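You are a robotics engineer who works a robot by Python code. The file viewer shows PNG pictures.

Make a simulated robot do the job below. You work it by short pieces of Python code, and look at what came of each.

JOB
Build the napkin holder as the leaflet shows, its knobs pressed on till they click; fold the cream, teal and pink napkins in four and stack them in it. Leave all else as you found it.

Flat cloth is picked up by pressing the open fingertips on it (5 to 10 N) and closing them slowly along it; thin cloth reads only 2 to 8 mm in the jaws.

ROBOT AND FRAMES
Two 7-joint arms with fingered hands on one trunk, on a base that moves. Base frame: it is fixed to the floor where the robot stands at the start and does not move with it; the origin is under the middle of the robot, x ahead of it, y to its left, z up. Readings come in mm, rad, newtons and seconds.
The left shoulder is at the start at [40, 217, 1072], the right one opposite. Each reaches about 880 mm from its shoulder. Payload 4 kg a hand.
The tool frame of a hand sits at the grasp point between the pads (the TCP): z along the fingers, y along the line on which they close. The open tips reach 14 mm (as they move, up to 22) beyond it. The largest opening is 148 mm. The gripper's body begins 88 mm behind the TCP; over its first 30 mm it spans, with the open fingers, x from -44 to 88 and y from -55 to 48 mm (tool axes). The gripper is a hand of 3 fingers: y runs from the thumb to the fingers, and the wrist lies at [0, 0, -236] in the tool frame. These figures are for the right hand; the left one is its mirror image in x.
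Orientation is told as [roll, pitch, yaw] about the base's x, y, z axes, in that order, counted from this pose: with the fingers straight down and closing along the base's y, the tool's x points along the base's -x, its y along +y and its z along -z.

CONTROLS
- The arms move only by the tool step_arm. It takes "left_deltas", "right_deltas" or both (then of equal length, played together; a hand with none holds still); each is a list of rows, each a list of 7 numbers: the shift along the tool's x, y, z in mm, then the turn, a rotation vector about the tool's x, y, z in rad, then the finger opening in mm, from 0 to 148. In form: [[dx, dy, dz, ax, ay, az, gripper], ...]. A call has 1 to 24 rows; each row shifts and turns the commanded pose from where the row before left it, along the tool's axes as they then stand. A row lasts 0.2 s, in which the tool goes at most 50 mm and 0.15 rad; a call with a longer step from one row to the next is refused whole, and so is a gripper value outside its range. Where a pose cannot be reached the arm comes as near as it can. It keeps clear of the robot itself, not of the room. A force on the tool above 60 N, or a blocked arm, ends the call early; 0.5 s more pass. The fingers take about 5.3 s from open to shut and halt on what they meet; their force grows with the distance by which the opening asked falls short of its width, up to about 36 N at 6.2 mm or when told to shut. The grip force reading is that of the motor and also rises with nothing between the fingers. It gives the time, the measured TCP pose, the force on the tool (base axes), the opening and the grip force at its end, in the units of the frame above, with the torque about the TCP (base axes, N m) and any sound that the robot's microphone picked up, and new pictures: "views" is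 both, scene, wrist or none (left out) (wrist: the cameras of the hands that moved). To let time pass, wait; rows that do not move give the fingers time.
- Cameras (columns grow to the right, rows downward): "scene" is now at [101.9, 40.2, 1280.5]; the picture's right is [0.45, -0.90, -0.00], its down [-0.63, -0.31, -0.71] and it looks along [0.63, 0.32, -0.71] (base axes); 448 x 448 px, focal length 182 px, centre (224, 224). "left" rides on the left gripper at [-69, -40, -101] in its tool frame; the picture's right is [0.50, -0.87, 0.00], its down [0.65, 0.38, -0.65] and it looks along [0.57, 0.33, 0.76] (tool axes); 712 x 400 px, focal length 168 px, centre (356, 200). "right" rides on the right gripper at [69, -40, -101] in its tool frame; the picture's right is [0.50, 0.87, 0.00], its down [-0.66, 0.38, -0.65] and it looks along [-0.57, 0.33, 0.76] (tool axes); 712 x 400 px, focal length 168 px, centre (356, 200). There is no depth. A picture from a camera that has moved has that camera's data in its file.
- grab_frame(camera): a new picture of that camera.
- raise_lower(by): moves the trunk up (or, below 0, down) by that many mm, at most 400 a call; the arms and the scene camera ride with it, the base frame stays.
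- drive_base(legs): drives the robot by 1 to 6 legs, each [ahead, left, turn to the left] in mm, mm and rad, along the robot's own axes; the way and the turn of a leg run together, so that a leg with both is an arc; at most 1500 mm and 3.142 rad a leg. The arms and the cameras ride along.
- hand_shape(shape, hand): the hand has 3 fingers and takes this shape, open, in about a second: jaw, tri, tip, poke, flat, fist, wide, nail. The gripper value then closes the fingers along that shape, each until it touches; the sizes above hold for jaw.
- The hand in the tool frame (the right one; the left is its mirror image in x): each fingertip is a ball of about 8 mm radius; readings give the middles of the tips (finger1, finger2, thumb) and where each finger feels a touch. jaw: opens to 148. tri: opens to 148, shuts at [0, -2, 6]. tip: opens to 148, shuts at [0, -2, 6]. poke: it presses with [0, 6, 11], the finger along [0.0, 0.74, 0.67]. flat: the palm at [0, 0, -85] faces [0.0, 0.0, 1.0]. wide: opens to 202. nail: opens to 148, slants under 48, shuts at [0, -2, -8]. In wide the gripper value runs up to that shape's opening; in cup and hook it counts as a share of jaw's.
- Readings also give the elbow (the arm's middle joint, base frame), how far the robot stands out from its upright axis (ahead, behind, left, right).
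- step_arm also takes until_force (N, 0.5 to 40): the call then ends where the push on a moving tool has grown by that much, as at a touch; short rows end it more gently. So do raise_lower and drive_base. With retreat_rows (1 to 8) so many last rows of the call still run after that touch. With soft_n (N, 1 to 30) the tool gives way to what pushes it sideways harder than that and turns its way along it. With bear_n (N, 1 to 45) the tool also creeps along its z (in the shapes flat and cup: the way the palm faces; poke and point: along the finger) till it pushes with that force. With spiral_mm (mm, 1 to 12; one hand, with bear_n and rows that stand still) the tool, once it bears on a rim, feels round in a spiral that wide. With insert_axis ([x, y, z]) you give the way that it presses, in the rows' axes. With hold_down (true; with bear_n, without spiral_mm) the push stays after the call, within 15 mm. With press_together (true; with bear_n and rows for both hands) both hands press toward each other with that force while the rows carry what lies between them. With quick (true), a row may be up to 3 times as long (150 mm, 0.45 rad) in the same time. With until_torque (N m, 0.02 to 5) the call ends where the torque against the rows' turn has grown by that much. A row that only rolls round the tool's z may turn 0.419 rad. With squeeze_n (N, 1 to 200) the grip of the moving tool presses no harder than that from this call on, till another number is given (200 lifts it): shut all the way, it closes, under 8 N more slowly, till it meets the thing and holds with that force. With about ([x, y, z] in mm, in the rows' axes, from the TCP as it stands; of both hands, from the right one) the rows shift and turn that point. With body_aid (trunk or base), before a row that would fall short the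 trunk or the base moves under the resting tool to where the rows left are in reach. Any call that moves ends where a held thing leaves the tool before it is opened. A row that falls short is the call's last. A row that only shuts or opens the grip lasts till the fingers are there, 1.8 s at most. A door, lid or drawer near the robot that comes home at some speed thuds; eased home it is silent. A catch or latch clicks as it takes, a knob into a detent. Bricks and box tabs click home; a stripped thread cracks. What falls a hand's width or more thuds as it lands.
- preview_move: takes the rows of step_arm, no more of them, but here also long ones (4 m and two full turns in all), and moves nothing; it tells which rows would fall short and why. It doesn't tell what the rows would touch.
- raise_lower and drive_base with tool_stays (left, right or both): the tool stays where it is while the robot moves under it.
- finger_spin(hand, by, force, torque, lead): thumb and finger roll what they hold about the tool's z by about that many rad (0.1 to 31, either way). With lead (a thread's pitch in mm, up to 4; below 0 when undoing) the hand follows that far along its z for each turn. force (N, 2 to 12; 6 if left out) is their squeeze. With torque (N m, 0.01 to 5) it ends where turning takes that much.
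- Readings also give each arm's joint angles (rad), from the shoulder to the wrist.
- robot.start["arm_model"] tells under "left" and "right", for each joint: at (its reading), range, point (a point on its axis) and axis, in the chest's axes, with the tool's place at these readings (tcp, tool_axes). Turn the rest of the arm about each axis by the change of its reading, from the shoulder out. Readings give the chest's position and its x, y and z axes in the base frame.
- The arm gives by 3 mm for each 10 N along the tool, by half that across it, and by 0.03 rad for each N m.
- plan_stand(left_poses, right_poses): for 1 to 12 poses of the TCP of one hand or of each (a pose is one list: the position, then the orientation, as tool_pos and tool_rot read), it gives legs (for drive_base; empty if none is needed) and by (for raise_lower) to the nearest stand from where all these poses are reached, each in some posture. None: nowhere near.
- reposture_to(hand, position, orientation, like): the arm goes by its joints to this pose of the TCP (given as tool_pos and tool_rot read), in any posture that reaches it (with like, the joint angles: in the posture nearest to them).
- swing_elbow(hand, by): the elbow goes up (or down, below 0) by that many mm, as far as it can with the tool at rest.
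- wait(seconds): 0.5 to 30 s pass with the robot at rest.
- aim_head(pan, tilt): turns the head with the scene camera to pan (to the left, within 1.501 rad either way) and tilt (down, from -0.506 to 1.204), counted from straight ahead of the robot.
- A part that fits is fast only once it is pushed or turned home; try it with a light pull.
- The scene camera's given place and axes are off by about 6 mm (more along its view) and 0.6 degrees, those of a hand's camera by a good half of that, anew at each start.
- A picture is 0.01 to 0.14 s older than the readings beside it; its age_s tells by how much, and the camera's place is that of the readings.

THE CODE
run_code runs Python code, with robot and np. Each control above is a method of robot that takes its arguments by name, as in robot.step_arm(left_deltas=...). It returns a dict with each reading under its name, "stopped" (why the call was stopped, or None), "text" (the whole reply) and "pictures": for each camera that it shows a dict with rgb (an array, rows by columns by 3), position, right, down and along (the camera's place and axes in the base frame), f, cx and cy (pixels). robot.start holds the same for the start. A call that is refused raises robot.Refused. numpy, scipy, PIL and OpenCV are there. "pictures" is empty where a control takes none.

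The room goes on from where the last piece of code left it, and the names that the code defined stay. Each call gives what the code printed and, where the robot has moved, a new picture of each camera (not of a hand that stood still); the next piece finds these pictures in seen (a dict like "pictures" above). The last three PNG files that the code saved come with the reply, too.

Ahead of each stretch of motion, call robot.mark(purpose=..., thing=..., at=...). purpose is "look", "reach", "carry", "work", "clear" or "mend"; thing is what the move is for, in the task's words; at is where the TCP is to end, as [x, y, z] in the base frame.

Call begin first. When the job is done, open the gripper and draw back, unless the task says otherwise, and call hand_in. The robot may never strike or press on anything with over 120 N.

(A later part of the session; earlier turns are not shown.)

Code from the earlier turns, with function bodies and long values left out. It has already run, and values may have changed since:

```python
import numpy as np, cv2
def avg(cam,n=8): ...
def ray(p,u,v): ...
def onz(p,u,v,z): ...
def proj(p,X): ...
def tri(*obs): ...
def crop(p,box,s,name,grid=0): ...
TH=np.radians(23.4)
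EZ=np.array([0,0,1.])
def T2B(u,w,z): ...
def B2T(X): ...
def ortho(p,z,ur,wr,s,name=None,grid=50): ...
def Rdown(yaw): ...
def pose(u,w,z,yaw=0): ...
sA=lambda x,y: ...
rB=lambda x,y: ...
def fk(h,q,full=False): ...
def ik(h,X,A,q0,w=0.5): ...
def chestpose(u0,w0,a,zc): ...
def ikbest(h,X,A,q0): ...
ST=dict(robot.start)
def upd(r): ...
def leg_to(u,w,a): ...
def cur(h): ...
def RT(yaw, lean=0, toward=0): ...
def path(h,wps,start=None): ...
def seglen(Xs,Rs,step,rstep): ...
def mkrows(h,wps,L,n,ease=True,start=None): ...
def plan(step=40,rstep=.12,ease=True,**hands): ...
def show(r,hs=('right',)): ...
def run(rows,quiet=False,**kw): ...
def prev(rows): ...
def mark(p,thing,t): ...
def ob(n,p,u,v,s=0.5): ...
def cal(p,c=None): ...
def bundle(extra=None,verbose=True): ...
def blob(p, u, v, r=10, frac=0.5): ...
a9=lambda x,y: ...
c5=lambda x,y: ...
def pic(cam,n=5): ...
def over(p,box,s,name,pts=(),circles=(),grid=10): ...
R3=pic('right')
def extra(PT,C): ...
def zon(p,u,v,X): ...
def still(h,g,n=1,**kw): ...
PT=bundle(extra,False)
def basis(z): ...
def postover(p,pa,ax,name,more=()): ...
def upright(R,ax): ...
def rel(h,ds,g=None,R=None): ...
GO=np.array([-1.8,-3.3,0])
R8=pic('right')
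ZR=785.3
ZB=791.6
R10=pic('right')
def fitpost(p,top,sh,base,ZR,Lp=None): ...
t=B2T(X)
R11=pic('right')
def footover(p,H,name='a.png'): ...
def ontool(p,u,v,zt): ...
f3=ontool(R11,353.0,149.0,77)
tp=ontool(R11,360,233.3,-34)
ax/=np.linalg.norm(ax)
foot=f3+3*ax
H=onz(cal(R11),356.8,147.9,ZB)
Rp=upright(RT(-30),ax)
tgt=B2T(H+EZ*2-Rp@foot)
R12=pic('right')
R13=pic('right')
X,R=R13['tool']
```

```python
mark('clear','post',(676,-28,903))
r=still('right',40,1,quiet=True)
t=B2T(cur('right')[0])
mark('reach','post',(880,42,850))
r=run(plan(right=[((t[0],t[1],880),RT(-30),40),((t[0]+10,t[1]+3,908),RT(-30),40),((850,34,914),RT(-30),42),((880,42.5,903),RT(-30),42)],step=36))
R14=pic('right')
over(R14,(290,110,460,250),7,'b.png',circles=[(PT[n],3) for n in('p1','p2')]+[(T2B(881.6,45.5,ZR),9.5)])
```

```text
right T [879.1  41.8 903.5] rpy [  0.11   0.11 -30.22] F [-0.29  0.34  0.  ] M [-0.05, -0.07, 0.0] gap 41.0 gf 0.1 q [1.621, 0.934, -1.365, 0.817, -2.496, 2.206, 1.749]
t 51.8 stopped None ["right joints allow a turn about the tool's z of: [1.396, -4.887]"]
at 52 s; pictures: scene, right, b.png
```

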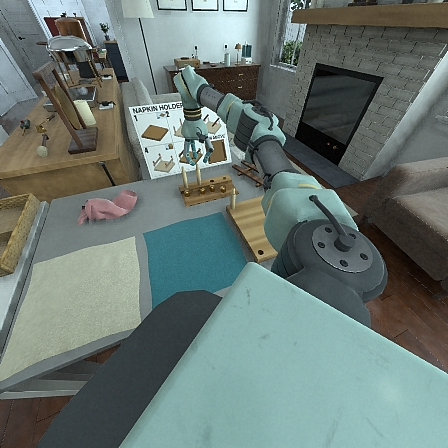

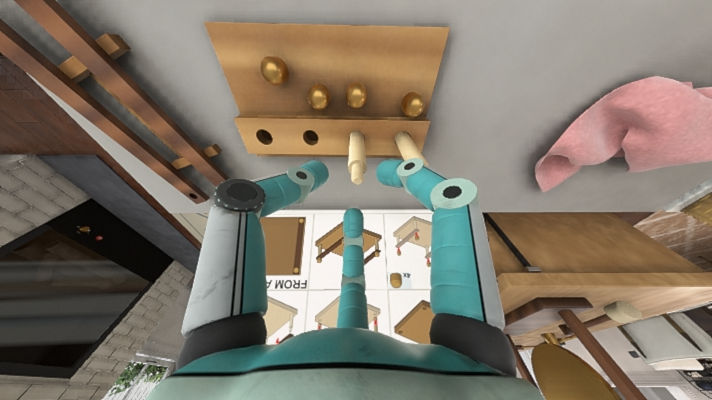

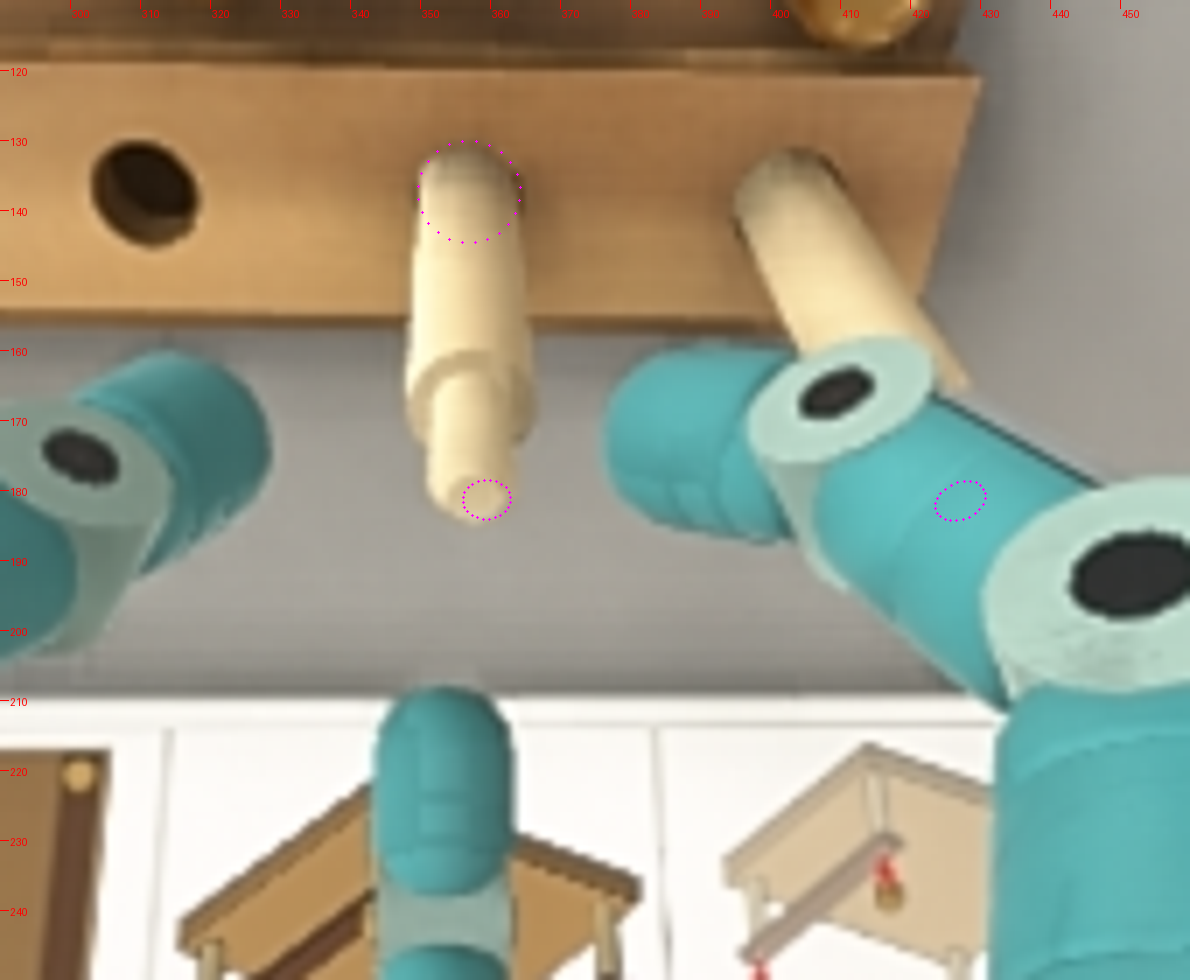

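```python
base=B2T(onz(cal(R14),356.8,137.8,ZR));print(base)
p=base+GO+[-.5,0,0]
r=run(plan(right=[((p[0],p[1],880),RT(-30),42),((p[0],p[1],850),RT(-30),34)],step=22),quiet=True)
r=still('right',0,1)
R15=pic('right',3)
t=B2T(cur('right')[0])
ax=np.array([0.005,-0.055,1]);ax/=np.linalg.norm(ax);Rp=upright(RT(-30),ax)
wp=[((t[0],t[1],872),None),((t[0]-8,t[1]-3,897),None),((770,-95,908),None),((677,-140,908),Rp),((480,-238,900),Rp),((453.5,-246,884),Rp)]
rows=plan(right=wp,step=36);prev(rows)
over(R15,(300,120,420,250),6,'a.png',circles=[(T2B(base[0],base[1],882),3),(T2B(base[0],base[1],858),8.8),(T2B(*base),9.5)])
```

```text
[881.82  45.21 785.3 ]
right T [881.04  42.49 849.5 ] rpy [  0.11   0.11 -29.7 ] F [-0.42 -0.47  0.3 ] M [0.17, -0.08, 0.0] gap 13.8 gf 36.4 q [1.484, 0.941, -1.295, 0.836, -2.449, 2.077, 1.824]
t 54.6 stopped None ['left_mean force: [0.49, -0.48, 1.16]', 'right_mean force: [-0.42, -0.59, 0.33]', 'right_touch: [[8.0, 5.9, 5.1], [-7.7, 5.2, 5.5], [0.2, -6.8, 4.0]]', "right joints allow a turn about the tool's z of: [1.222, -4.887]"]
preview 16 rows: every row is in reach
right fingertips at the last pose, as now bent (base frame): [[502.0, -37.0, 880.0], [526.0, -40.0, 881.0], [512.0, -57.0, 880.0]]
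at 55 s; pictures: scene, right, a.png
```

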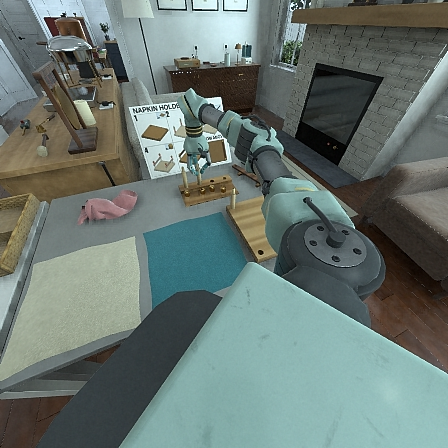

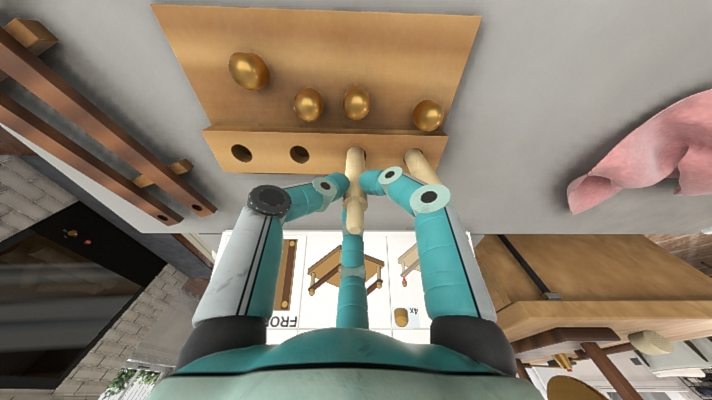

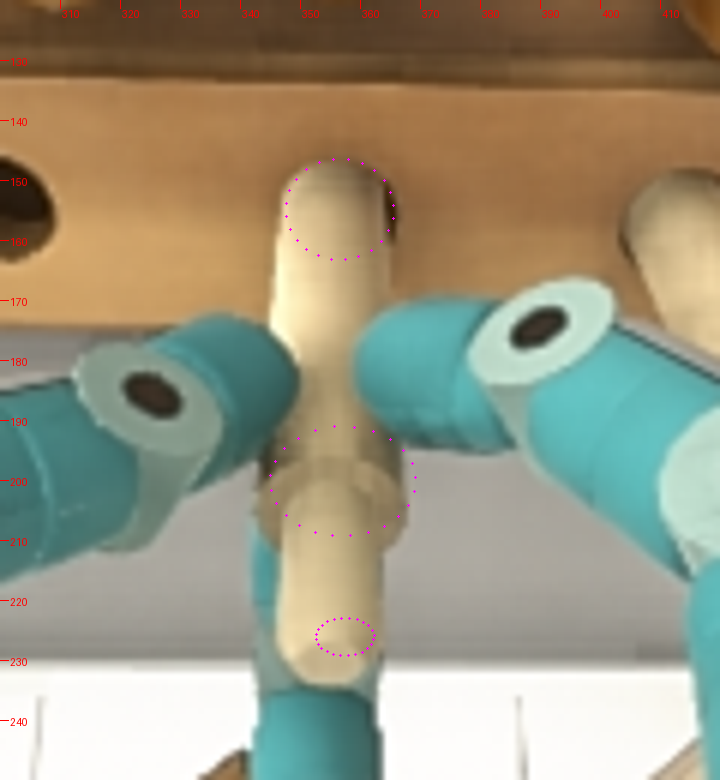

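```python
ax=np.array([0.015,-0.02,1]);ax/=np.linalg.norm(ax);Rp=upright(RT(-30),ax)
wp=[((t[0],t[1],872),None),((t[0]-8,t[1]-3,897),None),((770,-95,908),None),((677,-140,908),Rp),((485,-236,900),Rp),((462,-245,886),Rp)]
mark('carry','post',(454,-246,848))
r=run(plan(right=wp,step=36))
R16=pic('right');print(ST['right_elbow'])
crop(R16,(320,115,400,245),8,'a.png',10)
```

```text
right T [ 460.91 -245.    887.4 ] rpy [  0.8   -0.92 -30.28] F [ 0.13  0.05 -0.8 ] M [0.0, 0.01, -0.01] gap 13.8 gf 36.1 q [1.63, 2.426, -1.388, 2.166, -2.255, 2.19, 1.634]
t 59.0 stopped None ['right_touch: [[7.2, 6.3, 5.1], [-7.9, 5.0, 5.5], [0.3, -7.0, 3.2]]', "right joints allow a turn about the tool's z of: [1.745, -4.887]"]
[290.0, -201.0, 1064.0]
at 59 s; pictures: scene, right, a.png
```

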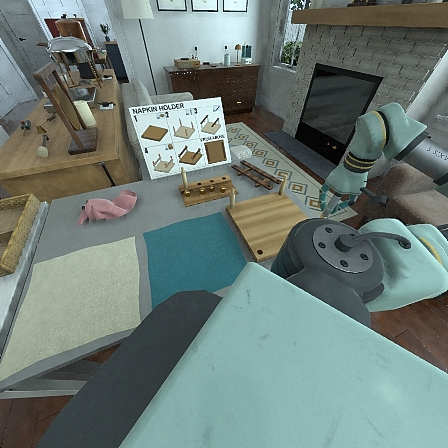

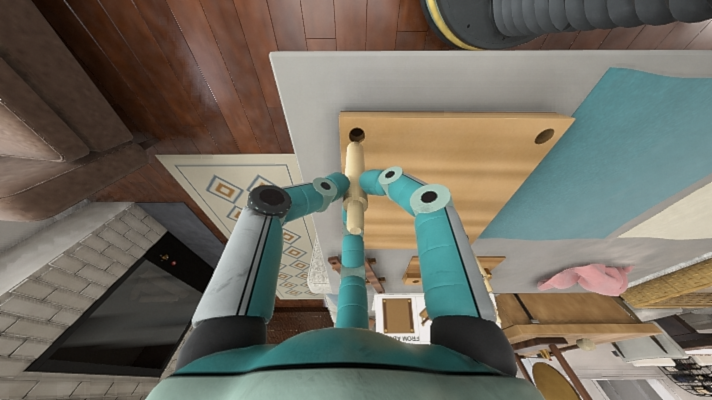

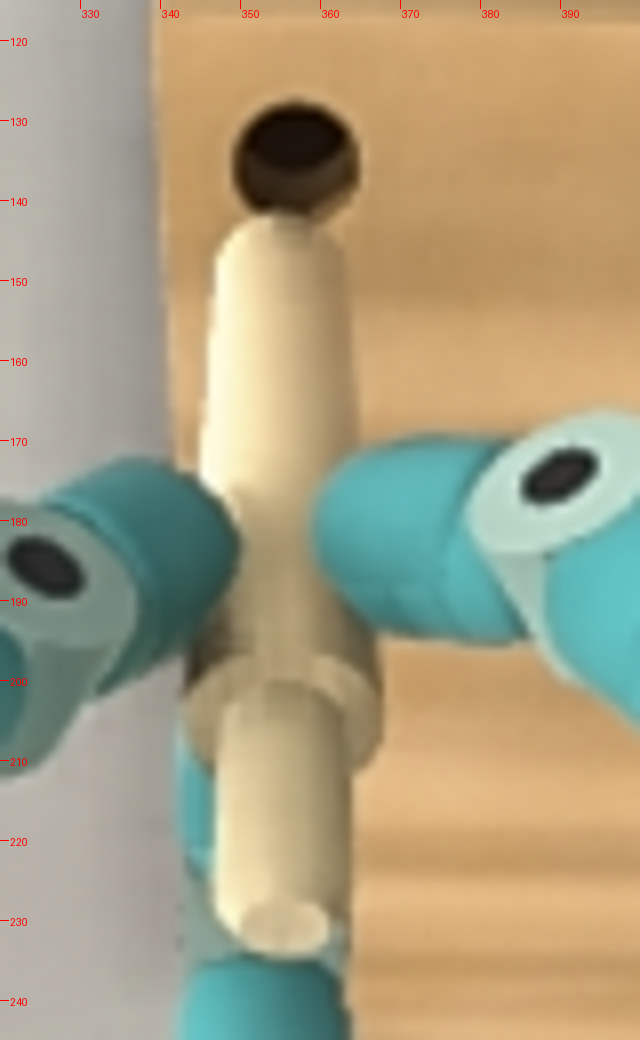

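```python
def postfit(p,fpx,tpx):
    f3=ontool(p,*fpx,77);tp=ontool(p,*tpx,-34);a=(f3-tp)/np.linalg.norm(f3-tp)
    a=a-0.015*np.array([0.866,-0.5,0]);a/=np.linalg.norm(a);return a,f3+3*a
ax,foot=postfit(R16,(355,149),(355.5,230.8));print(ax,foot)
H=onz(cal(R16),357.0,135.2,ZB);HNL=onz(cal(R16),*blob(R16,544,136,14),ZB);print(B2T(H),B2T(HNL))
Rp=upright(RT(-30),ax);tgt=B2T(H+EZ*2-Rp@foot)-[.5,0,0];print(tgt)
r=run(plan(right=[(tuple(tgt),Rp)],step=6,rstep=.02))
R17=pic('right');X,R=R17['tool'];print('foot',B2T(X+R@foot),'axis',B2T(R@ax)*57.3)
footover(R17,H)
```

```text
[ 0.01 -0.01  1.  ] [ 0.64  0.58 80.  ]
[ 454.32 -241.4   791.6 ] [458.29 -21.61 791.6 ]
[ 452.59 -242.62  873.59]
right T [ 452.43 -243.18  872.9 ] rpy [  0.8   -0.8  -29.82] F [ 0.01 -0.22  0.3 ] M [0.05, 0.02, 0.0] gap 13.8 gf 35.5 q [1.653, 2.454, -1.436, 2.194, -2.267, 2.161, 1.639]
t 60.1 stopped None ['right_touch: [[8.2, 6.0, 4.5], [-7.2, 4.8, 4.8], [-0.6, -6.7, 3.6]]', "right joints allow a turn about the tool's z of: [1.745, -4.887]"]
foot [ 453.69 -241.94  792.92] axis [  0.03   0.01 -57.3 ]
at 60 s; pictures: scene, right, a.png
```

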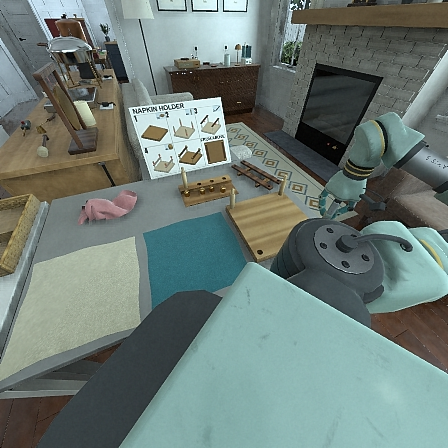

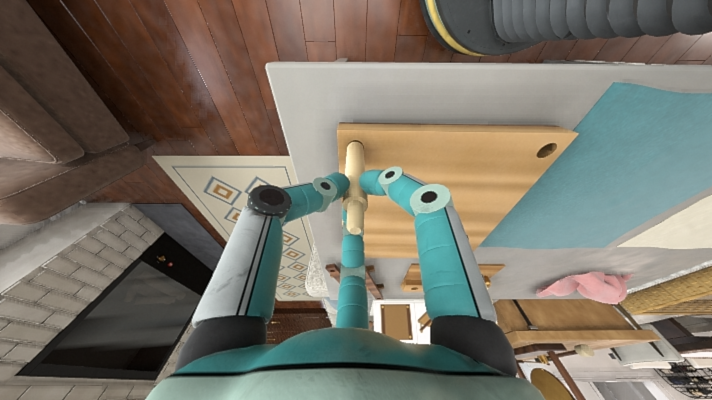

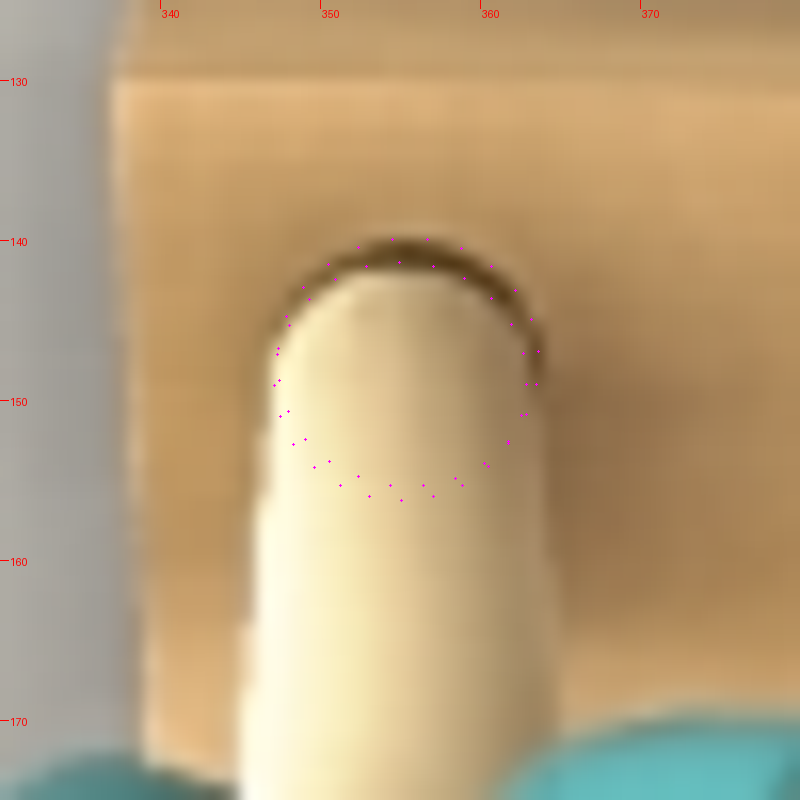

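```python
mark('work','post',(452.6,-243,848))
r=run(rel('right',[(0.2,0.3,-1.5)]+[(0,0,-4)]*8),until_force=8,views='wrist')
R18=pic('right');X,R=R18['tool'];print('foot',B2T(X+R@foot))
footover(R18,H)
```

```text
right T [ 452.73 -242.99  847.3 ] rpy [  0.8   -0.8  -29.82] F [-0.01  0.22  1.4 ] M [0.01, 0.0, 0.0] gap 13.8 gf 35.7 q [1.693, 2.464, -1.529, 2.201, -2.297, 2.101, 1.669]
t 62.5 stopped stopped in row 9 (right hand): the force on the tool changed by as much as was asked; the commanded pose now lies on the row's line, as far along as the tool got ['right_touch: [[7.6, 6.1, 5.7], [-8.0, 4.8, 5.0], [0.3, -7.1, 4.1]]', "right joints allow a turn about the tool's z of: [1.745, -4.887]", "stopped in row 9 (right hand): the force on the tool changed by as much as was asked; the commanded pose now lies on the row's line, as far along as the tool got"]
foot [ 453.99 -241.75  767.32]
at 63 s; pictures: scene, right, a.png
```

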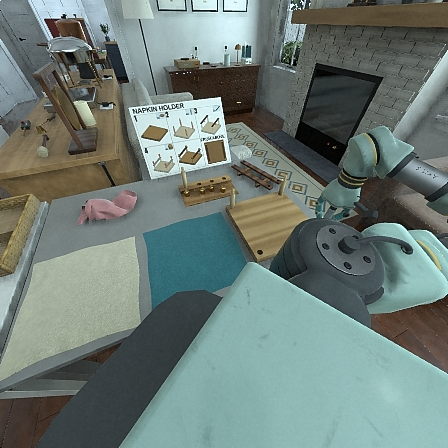

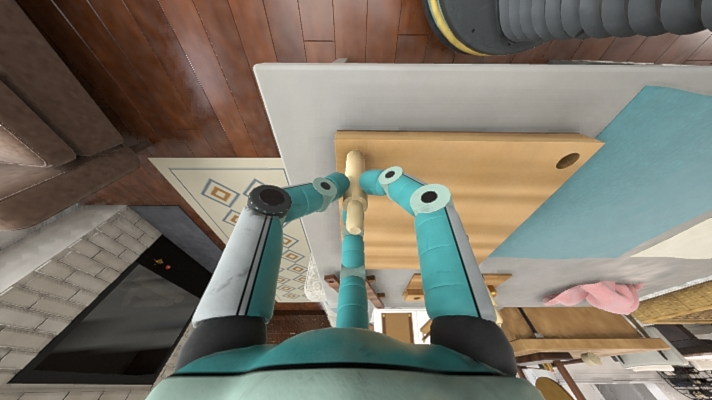

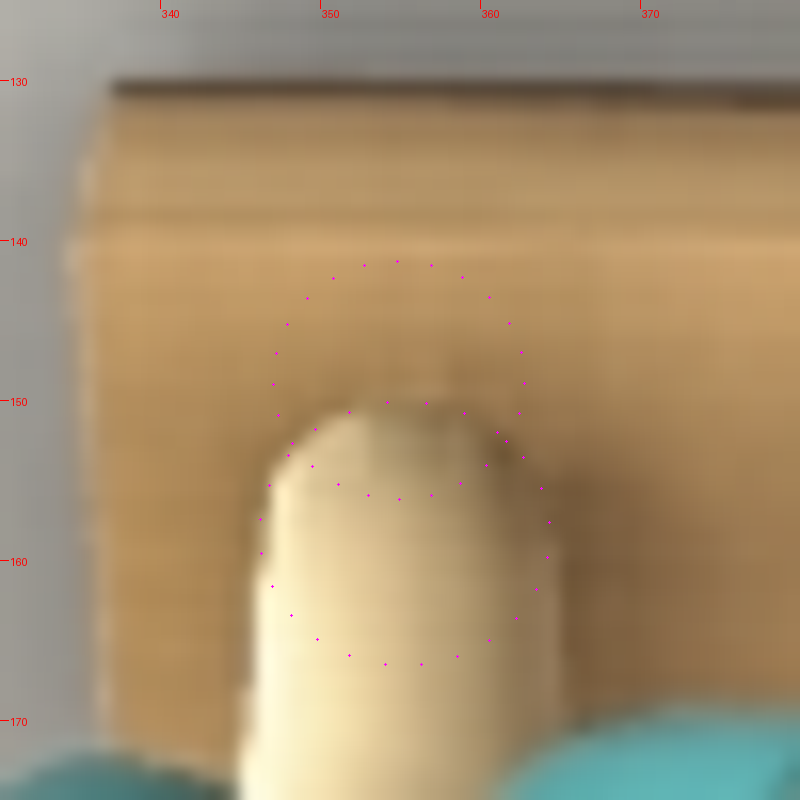

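```python
mark('clear','post',(453,-243,905))
r=still('right',40,1,quiet=True)
t=B2T(cur('right')[0])
mark('reach','post',(880,102,850))
r=run(plan(right=[((t[0],t[1],880),RT(-30),40),((t[0]+12,t[1]+8,912),RT(-30),40),((680,-70,925),RT(-30),42),((850,80,916),RT(-30),42),((880.5,102,903),RT(-30),42)],step=40))
R19=pic('right')
over(R19,(290,110,460,250),7,'b.png',circles=[(PT[n],3) for n in('p1',)]+[(T2B(882.9,105.2,ZR),9.5)])
```

```text
right T [880.79 102.09 903.6 ] rpy [  0.11  -0.29 -29.7 ] F [-0.73  0.32 -0.1 ] M [0.0, -0.14, 0.01] gap 42.9 gf 0.0 q [1.625, 0.831, -1.375, 0.803, -2.484, 2.19, 1.841]
t 67.8 stopped None ["right joints allow a turn about the tool's z of: [1.222, -4.887]"]
at 68 s; pictures: scene, right, b.png
```

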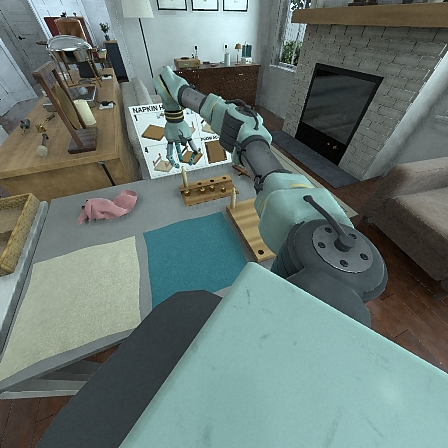

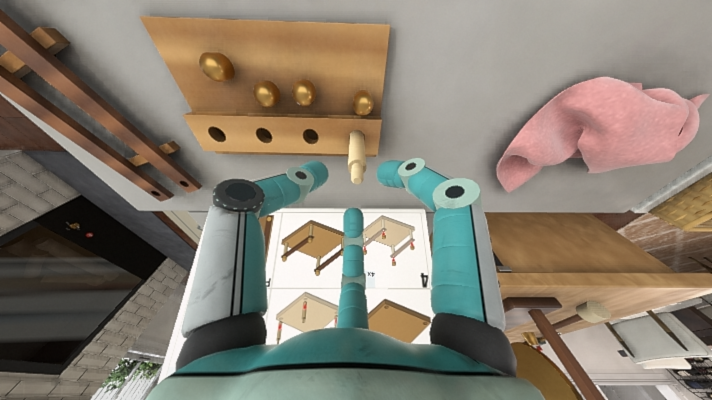

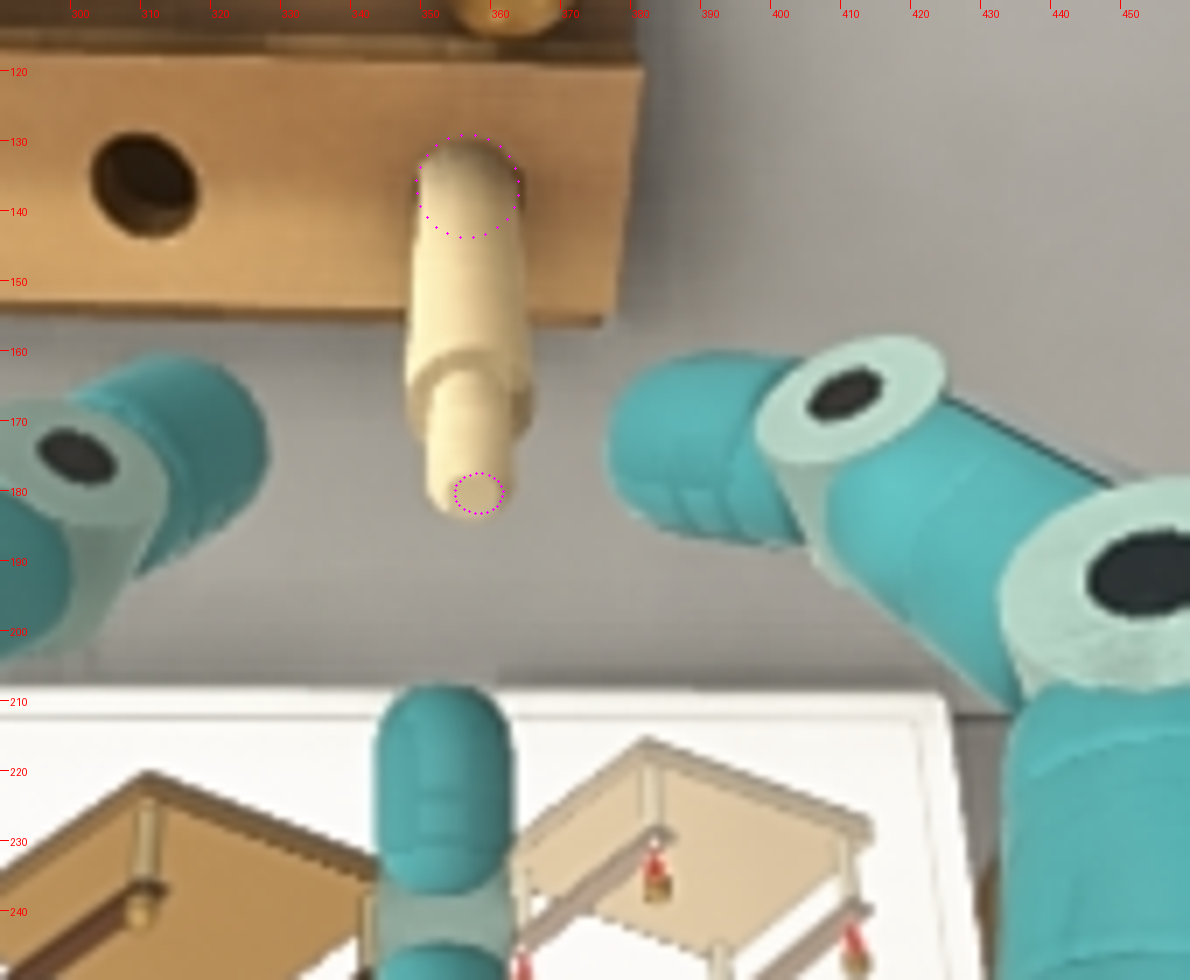

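```python
p=np.array([883.0,105.3,0])+GO+[-.5,0,0]
r=run(plan(right=[((p[0],p[1],880),RT(-30),42),((p[0],p[1],850),RT(-30),34)],step=22),quiet=True)
r=still('right',0,1)
t=B2T(cur('right')[0])
c,Rc=chestpose(109,-177,np.radians(32.2),1071)
for tt,yaw in [((458,-22,848),-30),((851,-202,790),18),((871,-263,790),18),((568,-23,870),0),((565,-243,870),0),((805,-40,785),-30)]:
    q_,e=ikbest('right',Rc.T@(T2B(*tt)-c),Rc.T@RT(yaw),np.array(ST['right_joint angles']));print(tt,round(e),q_)
wp=[((t[0],t[1],872),None),((t[0]-8,t[1]+3,897),None),((720,250,912),None),((475,365,905),RT(-30))]
rows=plan(right=wp,step=40);prev(rows)
```

```text
right T [880.22 102.56 850.3 ] rpy [  0.11   0.17 -30.22] F [ 0.59 -0.15  0.1 ] M [0.15, -0.01, 0.0] gap 12.5 gf 36.2 q [1.499, 0.843, -1.311, 0.831, -2.449, 2.08, 1.925]
t 71.2 stopped None ['left_mean force: [0.62, -0.08, 1.17]', 'right_mean force: [0.08, -0.34, 0.12]', 'right_touch: [[7.9, 5.2, 4.9], [-7.7, 5.0, 6.8], [-0.2, -7.7, 4.2]]', "right joints allow a turn about the tool's z of: [1.222, -5.061]"]
(458, -22, 848) 33 [ 1.22  0.34 -1.07  2.01 -2.81  2.76  2.95]
(851, -202, 790) 0 [ 1.41  0.7  -1.36  0.88 -2.35  1.91  1.36]
(871, -263, 790) 0 [ 1.41  0.77 -1.36  0.79 -2.33  1.9   1.21]
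(568, -23, 870) 0 [ 1.41  0.49 -1.24  1.84 -2.51  2.35  2.57]
(565, -243, 870) 0 [ 1.35  1.14 -1.17  2.32 -2.3   2.24  2.51]
(805, -40, 785) 0 [ 1.39  0.36 -1.25  0.72 -2.52  1.97  2.34]
preview 15 rows: right hand would fall short: row 15 (row 15: joint 5, 6, 7 at its end (1 is at the shoulder); short by 19.0 mm and 0.0 rad; another posture of the arm reaches the last pose; with body_aid the robot looks for a place from which the rows are in reach)
right fingertips at the last pose, as now bent (base frame): [[280.0, 533.0, 898.0], [304.0, 529.0, 898.0], [290.0, 514.0, 900.0]]
at 71 s; pictures: scene, right
```

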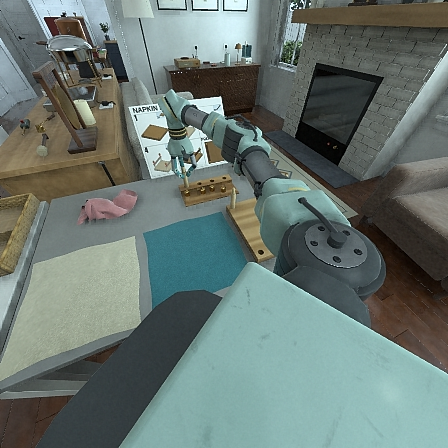

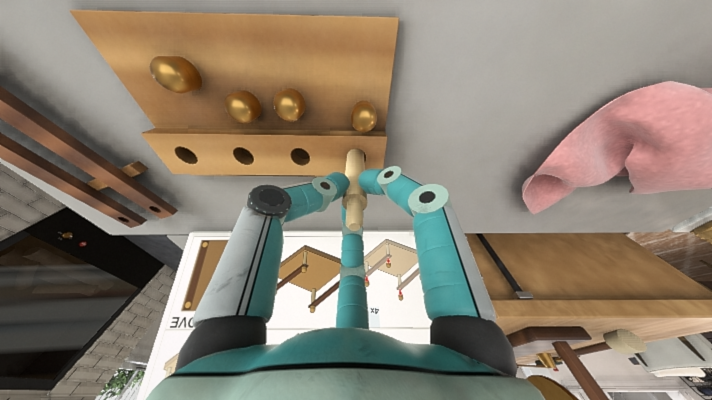

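```python
c,Rc=chestpose(109,-165,np.radians(32.2),1071)
for tt,yaw in [((458,-22,848),10),((458,-22,905),10),((458,-22,848),25)]:
    q_,e=ikbest('right',Rc.T@(T2B(*tt)-c),Rc.T@RT(yaw),np.array(ST['right_joint angles']));print(tt,round(e),q_)
wp=[((t[0],t[1],872),None),((t[0]-8,t[1]+3,897),None),((720,250,912),RT(-10)),((478,360,905),RT(20))]
rows=plan(right=wp,step=40);tx=prev(rows)
if 'every row' in tx:
    mark('carry','post',(458,-22,848))
    r=run(rows)
    R20=pic('right',3)
    r=upd(robot.drive_base(legs=[leg_to(108,-165,32.2)]));show(r)
    x,y,h=ST['robot x, y, heading'];print(B2T([x,y,0]),np.degrees(h-TH))
    R21=pic('right')
    crop(R21,(300,100,420,245),7,'a.png',10)
```

```text
(458, -22, 848) 0 [ 1.32  0.39 -1.23  2.16 -2.56  2.43  2.75]
(458, -22, 905) 0 [ 1.45  0.38 -1.18  2.14 -2.46  2.5   2.73]
(458, -22, 848) 0 [ 1.36  0.4  -1.28  2.16 -2.49  2.35  2.55]
preview 15 rows: every row is in reach
right fingertips at the last pose, as now bent (base frame): [[282.0, 518.0, 898.0], [300.0, 534.0, 898.0], [303.0, 513.0, 900.0]]
right T [478.49 361.17 904.5 ] rpy [-0.52  0.17 19.92] F [-0.05  0.13 -0.6 ] M [-0.01, -0.03, 0.0] gap 12.8 gf 36.4 q [1.494, 0.419, -1.223, 2.121, -2.377, 2.407, 2.576]
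t 75.4 stopped None ['right_touch: [[8.4, 6.8, 5.0], [-8.5, 4.8, 6.6], [-0.4, -6.9, 3.8]]', "right joints allow a turn about the tool's z of: [0.698, -5.934]"]
right T [472.83 -24.82 904.7 ] rpy [-0.29  0.11 20.09] F [-0.3 -0.2 -0.5] M [0.05, -0.02, -0.01] gap 12.5 gf 35.8 q [1.492, 0.419, -1.222, 2.124, -2.377, 2.407, 2.578]
t 78.3 stopped None ['right_touch: [[8.0, 6.5, 5.5], [-7.6, 5.7, 6.3], [-0.8, -6.0, 3.8]]']
[ 107.95 -162.98    0.  ] 32.29149768671602
at 78 s; pictures: scene, right, left, a.png
```

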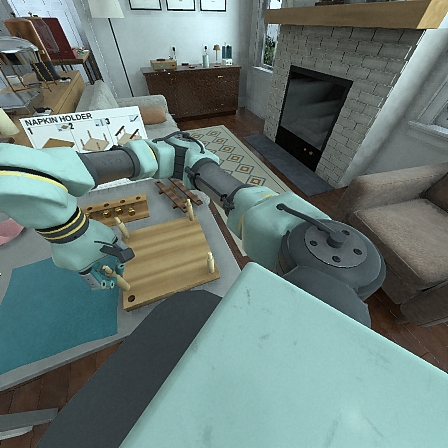

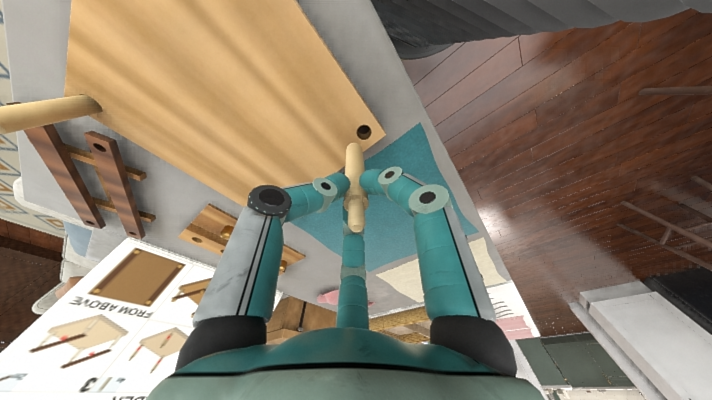

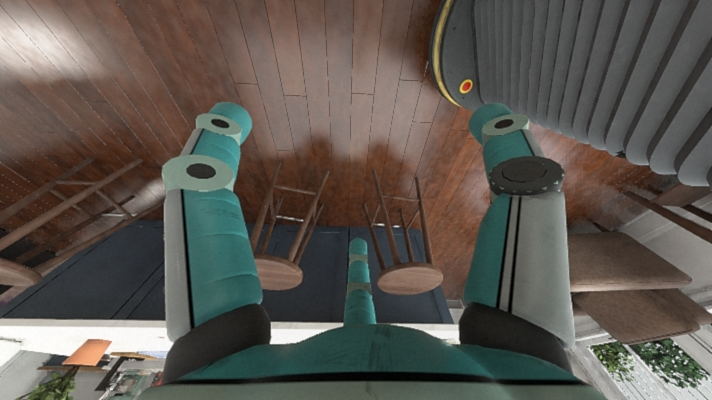

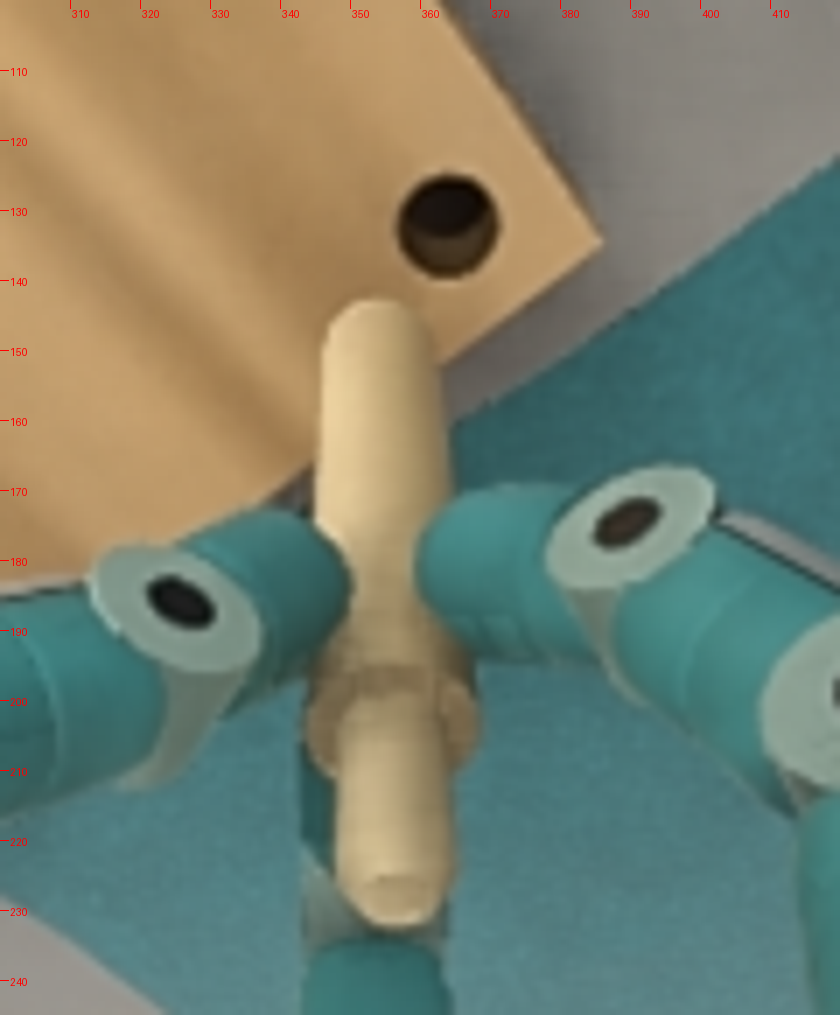

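```python
ax,foot=postfit(R21,(353.8,150),(356.4,228.8));print(ax,foot)
H=onz(cal(R21),*blob(R21,364,132,12),ZB);print(B2T(H))
Rp=upright(RT(20),ax);tgt=B2T(H+EZ*2.5-Rp@foot)-[.3,.4,0];print(tgt)
r=run(plan(right=[((tgt[0]+2,tgt[1],882),Rp),(tuple(tgt),Rp)],step=9,rstep=.02))
R22=pic('right');X,R=R22['tool'];print('foot',B2T(X+R@foot),'axis',B2T(R@ax)*57.3)
footover(R22,H)
```

```text
[-0.02 -0.02  1.  ] [-1.21 -0.32 80.  ]
[460.16 -22.52 791.6 ]
[460.52 -23.73 874.1 ]
right T [460.32 -23.01 873.8 ] rpy [ 0.92  1.09 20.09] F [ 0.48 -0.65 -0.4 ] M [0.09, 0.13, 0.01] gap 12.8 gf 36.4 q [1.407, 0.415, -1.23, 2.164, -2.421, 2.365, 2.628]
t 79.5 stopped None ['right_touch: [[8.1, 6.6, 5.4], [-8.3, 4.7, 5.8], [0.1, -5.4, 3.9]]', "right joints allow a turn about the tool's z of: [0.698, -5.934]"]
foot [459.7  -22.21 793.8 ] axis [  0.03  -0.   -57.3 ]
at 80 s; pictures: scene, right, a.png
```

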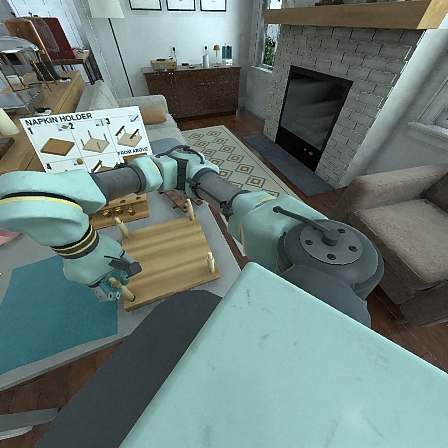

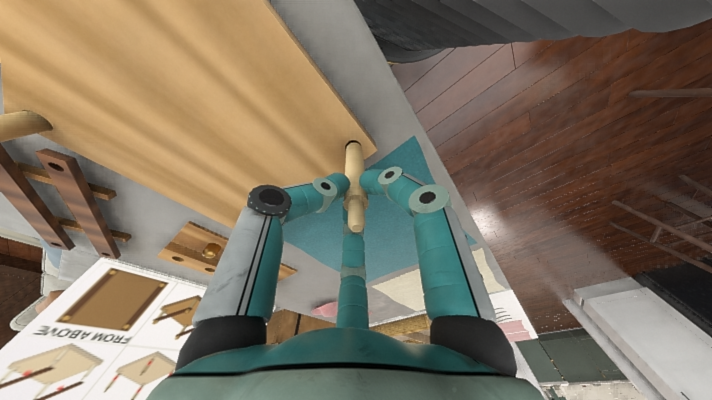

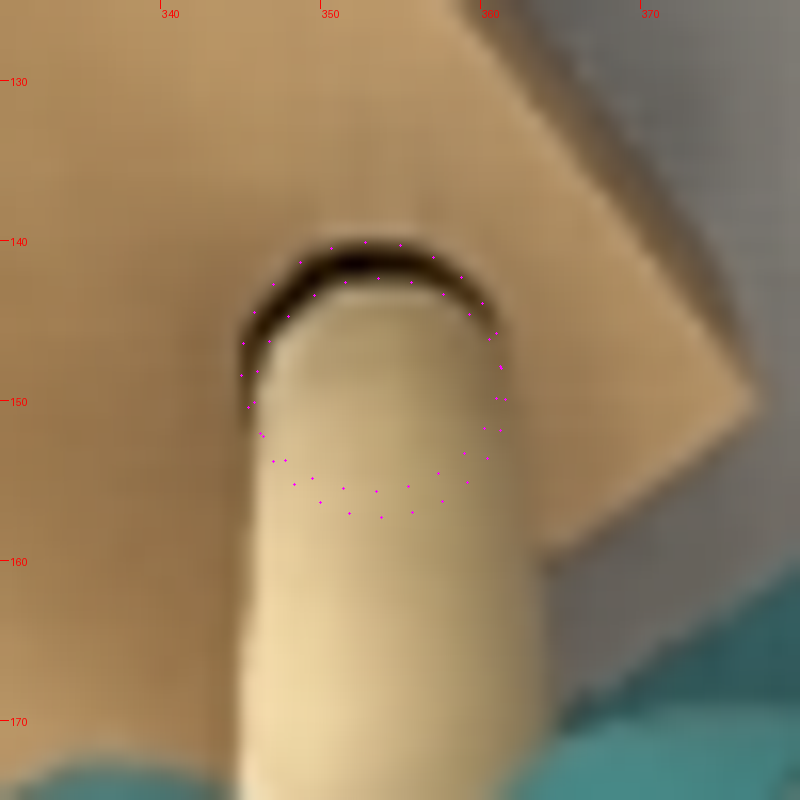

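```python
mark('work','post',(460.5,-23.7,848))
r=run(rel('right',[(0.2,-0.7,-1.5)]+[(0,0,-4)]*8),until_force=8,views='wrist')
R23=pic('right');X,R=R23['tool'];print('foot',B2T(X+R@foot))
footover(R23,H)
ortho(cal(R3),788,(700,1020),(-350,-120),4,'b.png',20);ortho(cal(R21),788,(700,1020),(-350,-120),4,'c.png',20);
```

```text
right T [461.38 -23.58 848.6 ] rpy [ 0.92  1.09 20.09] F [-0.63  0.05  1.4 ] M [0.06, -0.11, 0.0] gap 12.5 gf 36.2 q [1.358, 0.426, -1.262, 2.169, -2.461, 2.327, 2.635]
t 82.0 stopped stopped in row 9 (right hand): the force on the tool changed by as much as was asked; the commanded pose now lies on the row's line, as far along as the tool got ['right_touch: [[7.9, 6.5, 4.6], [-8.0, 5.6, 5.7], [0.4, -5.7, 3.7]]', "right joints allow a turn about the tool's z of: [0.698, -5.934]", "stopped in row 9 (right hand): the force on the tool changed by as much as was asked; the commanded pose now lies on the row's line, as far along as the tool got"]
foot [460.76 -22.78 768.6 ]
at 82 s; pictures: scene, right, a.png, b.png, c.png
```

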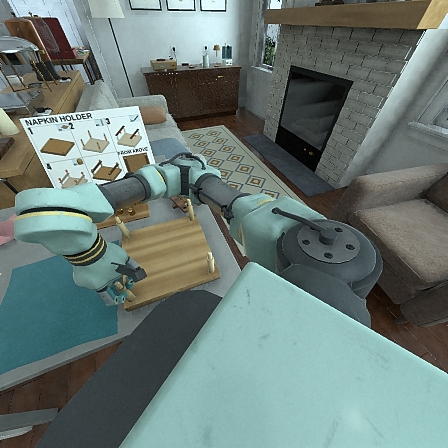

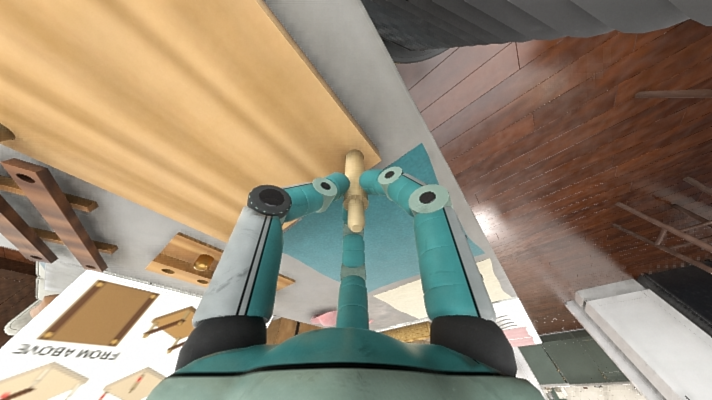

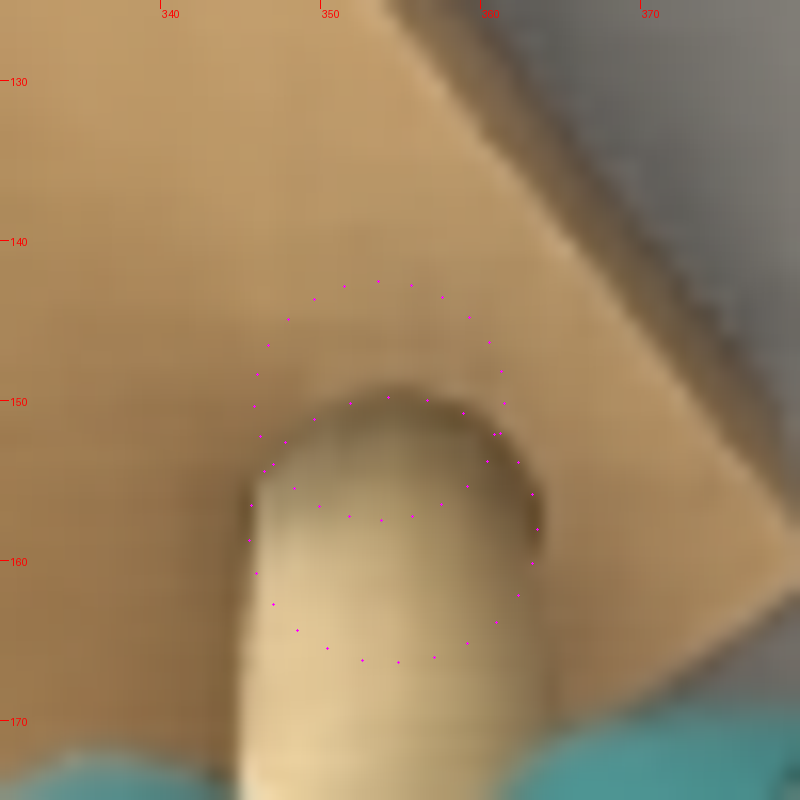

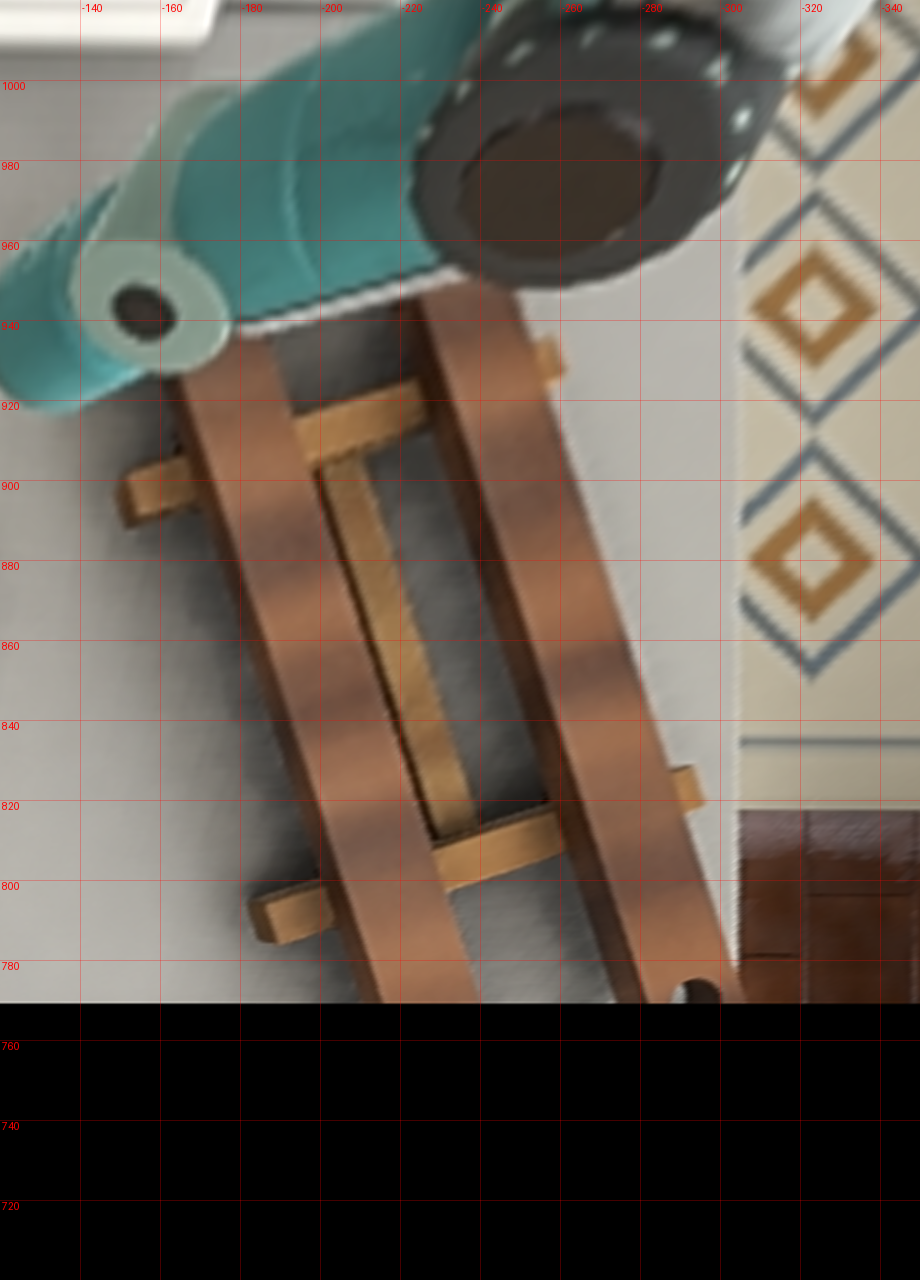

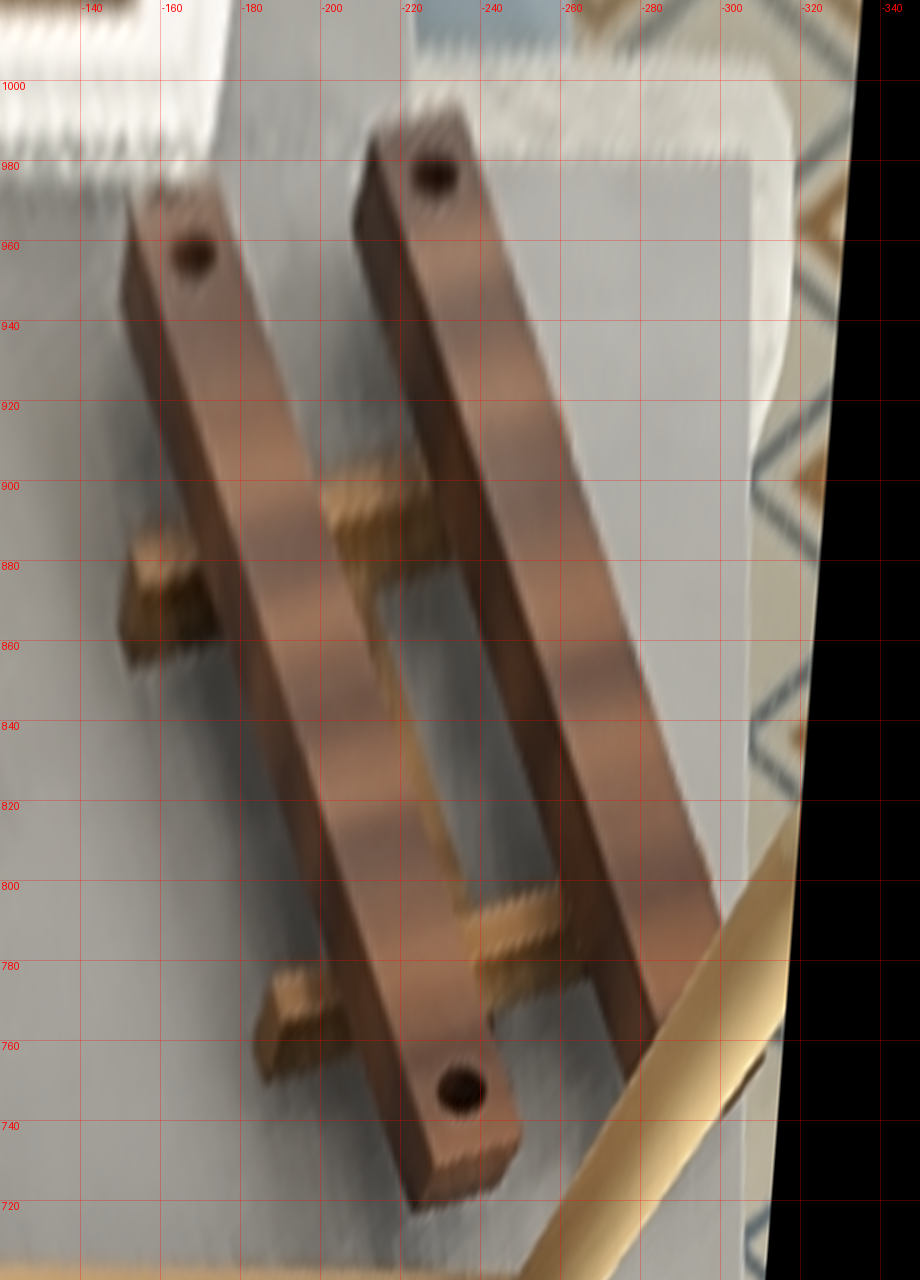

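```python
mark('clear','post',(461,-24,905))
r=still('right',40,1,quiet=True)
t=B2T(cur('right')[0])
def railgrip(n,f,z):
    d=(f-n)[:2];yaw=np.degrees(np.arctan2(d[1],d[0]));Rr=RT(yaw);c=T2B(*((n+f)/2))
    X=c-Rr@np.array([-10,-6.5,0]);t=B2T(X);t[2]=z;return t,Rr
tg,Rr=railgrip(np.array([748,-235.7,788]),np.array([955.5,-168.3,788]),830);print(tg)
mark('reach','rail',(tg[0],tg[1],790))
r=run(plan(right=[((t[0],t[1],880),RT(20),40),((t[0]+12,t[1]-6,915),RT(20),40),((700,-140,920),Rr,52),((tg[0]-25,tg[1]+8,885),Rr,52),(tuple(tg),Rr,52)],step=38))
R24=pic('right')
ortho(cal(R24),788,(700,1020),(-350,-120),3,'b.png',20);
```

```text
[ 840.23 -198.91  830.  ]
right T [ 839.51 -199.52  829.6 ] rpy [ 0.11  0.11 17.91] F [ 0.5  -0.11  0.4 ] M [-0.01, 0.08, 0.01] gap 52.8 gf 0.0 q [1.511, 0.794, -1.456, 1.04, -2.286, 1.965, 1.421]
t 87.5 stopped None ["right joints allow a turn about the tool's z of: [1.745, -4.538]"]
at 87 s; pictures: scene, right, b.png
```

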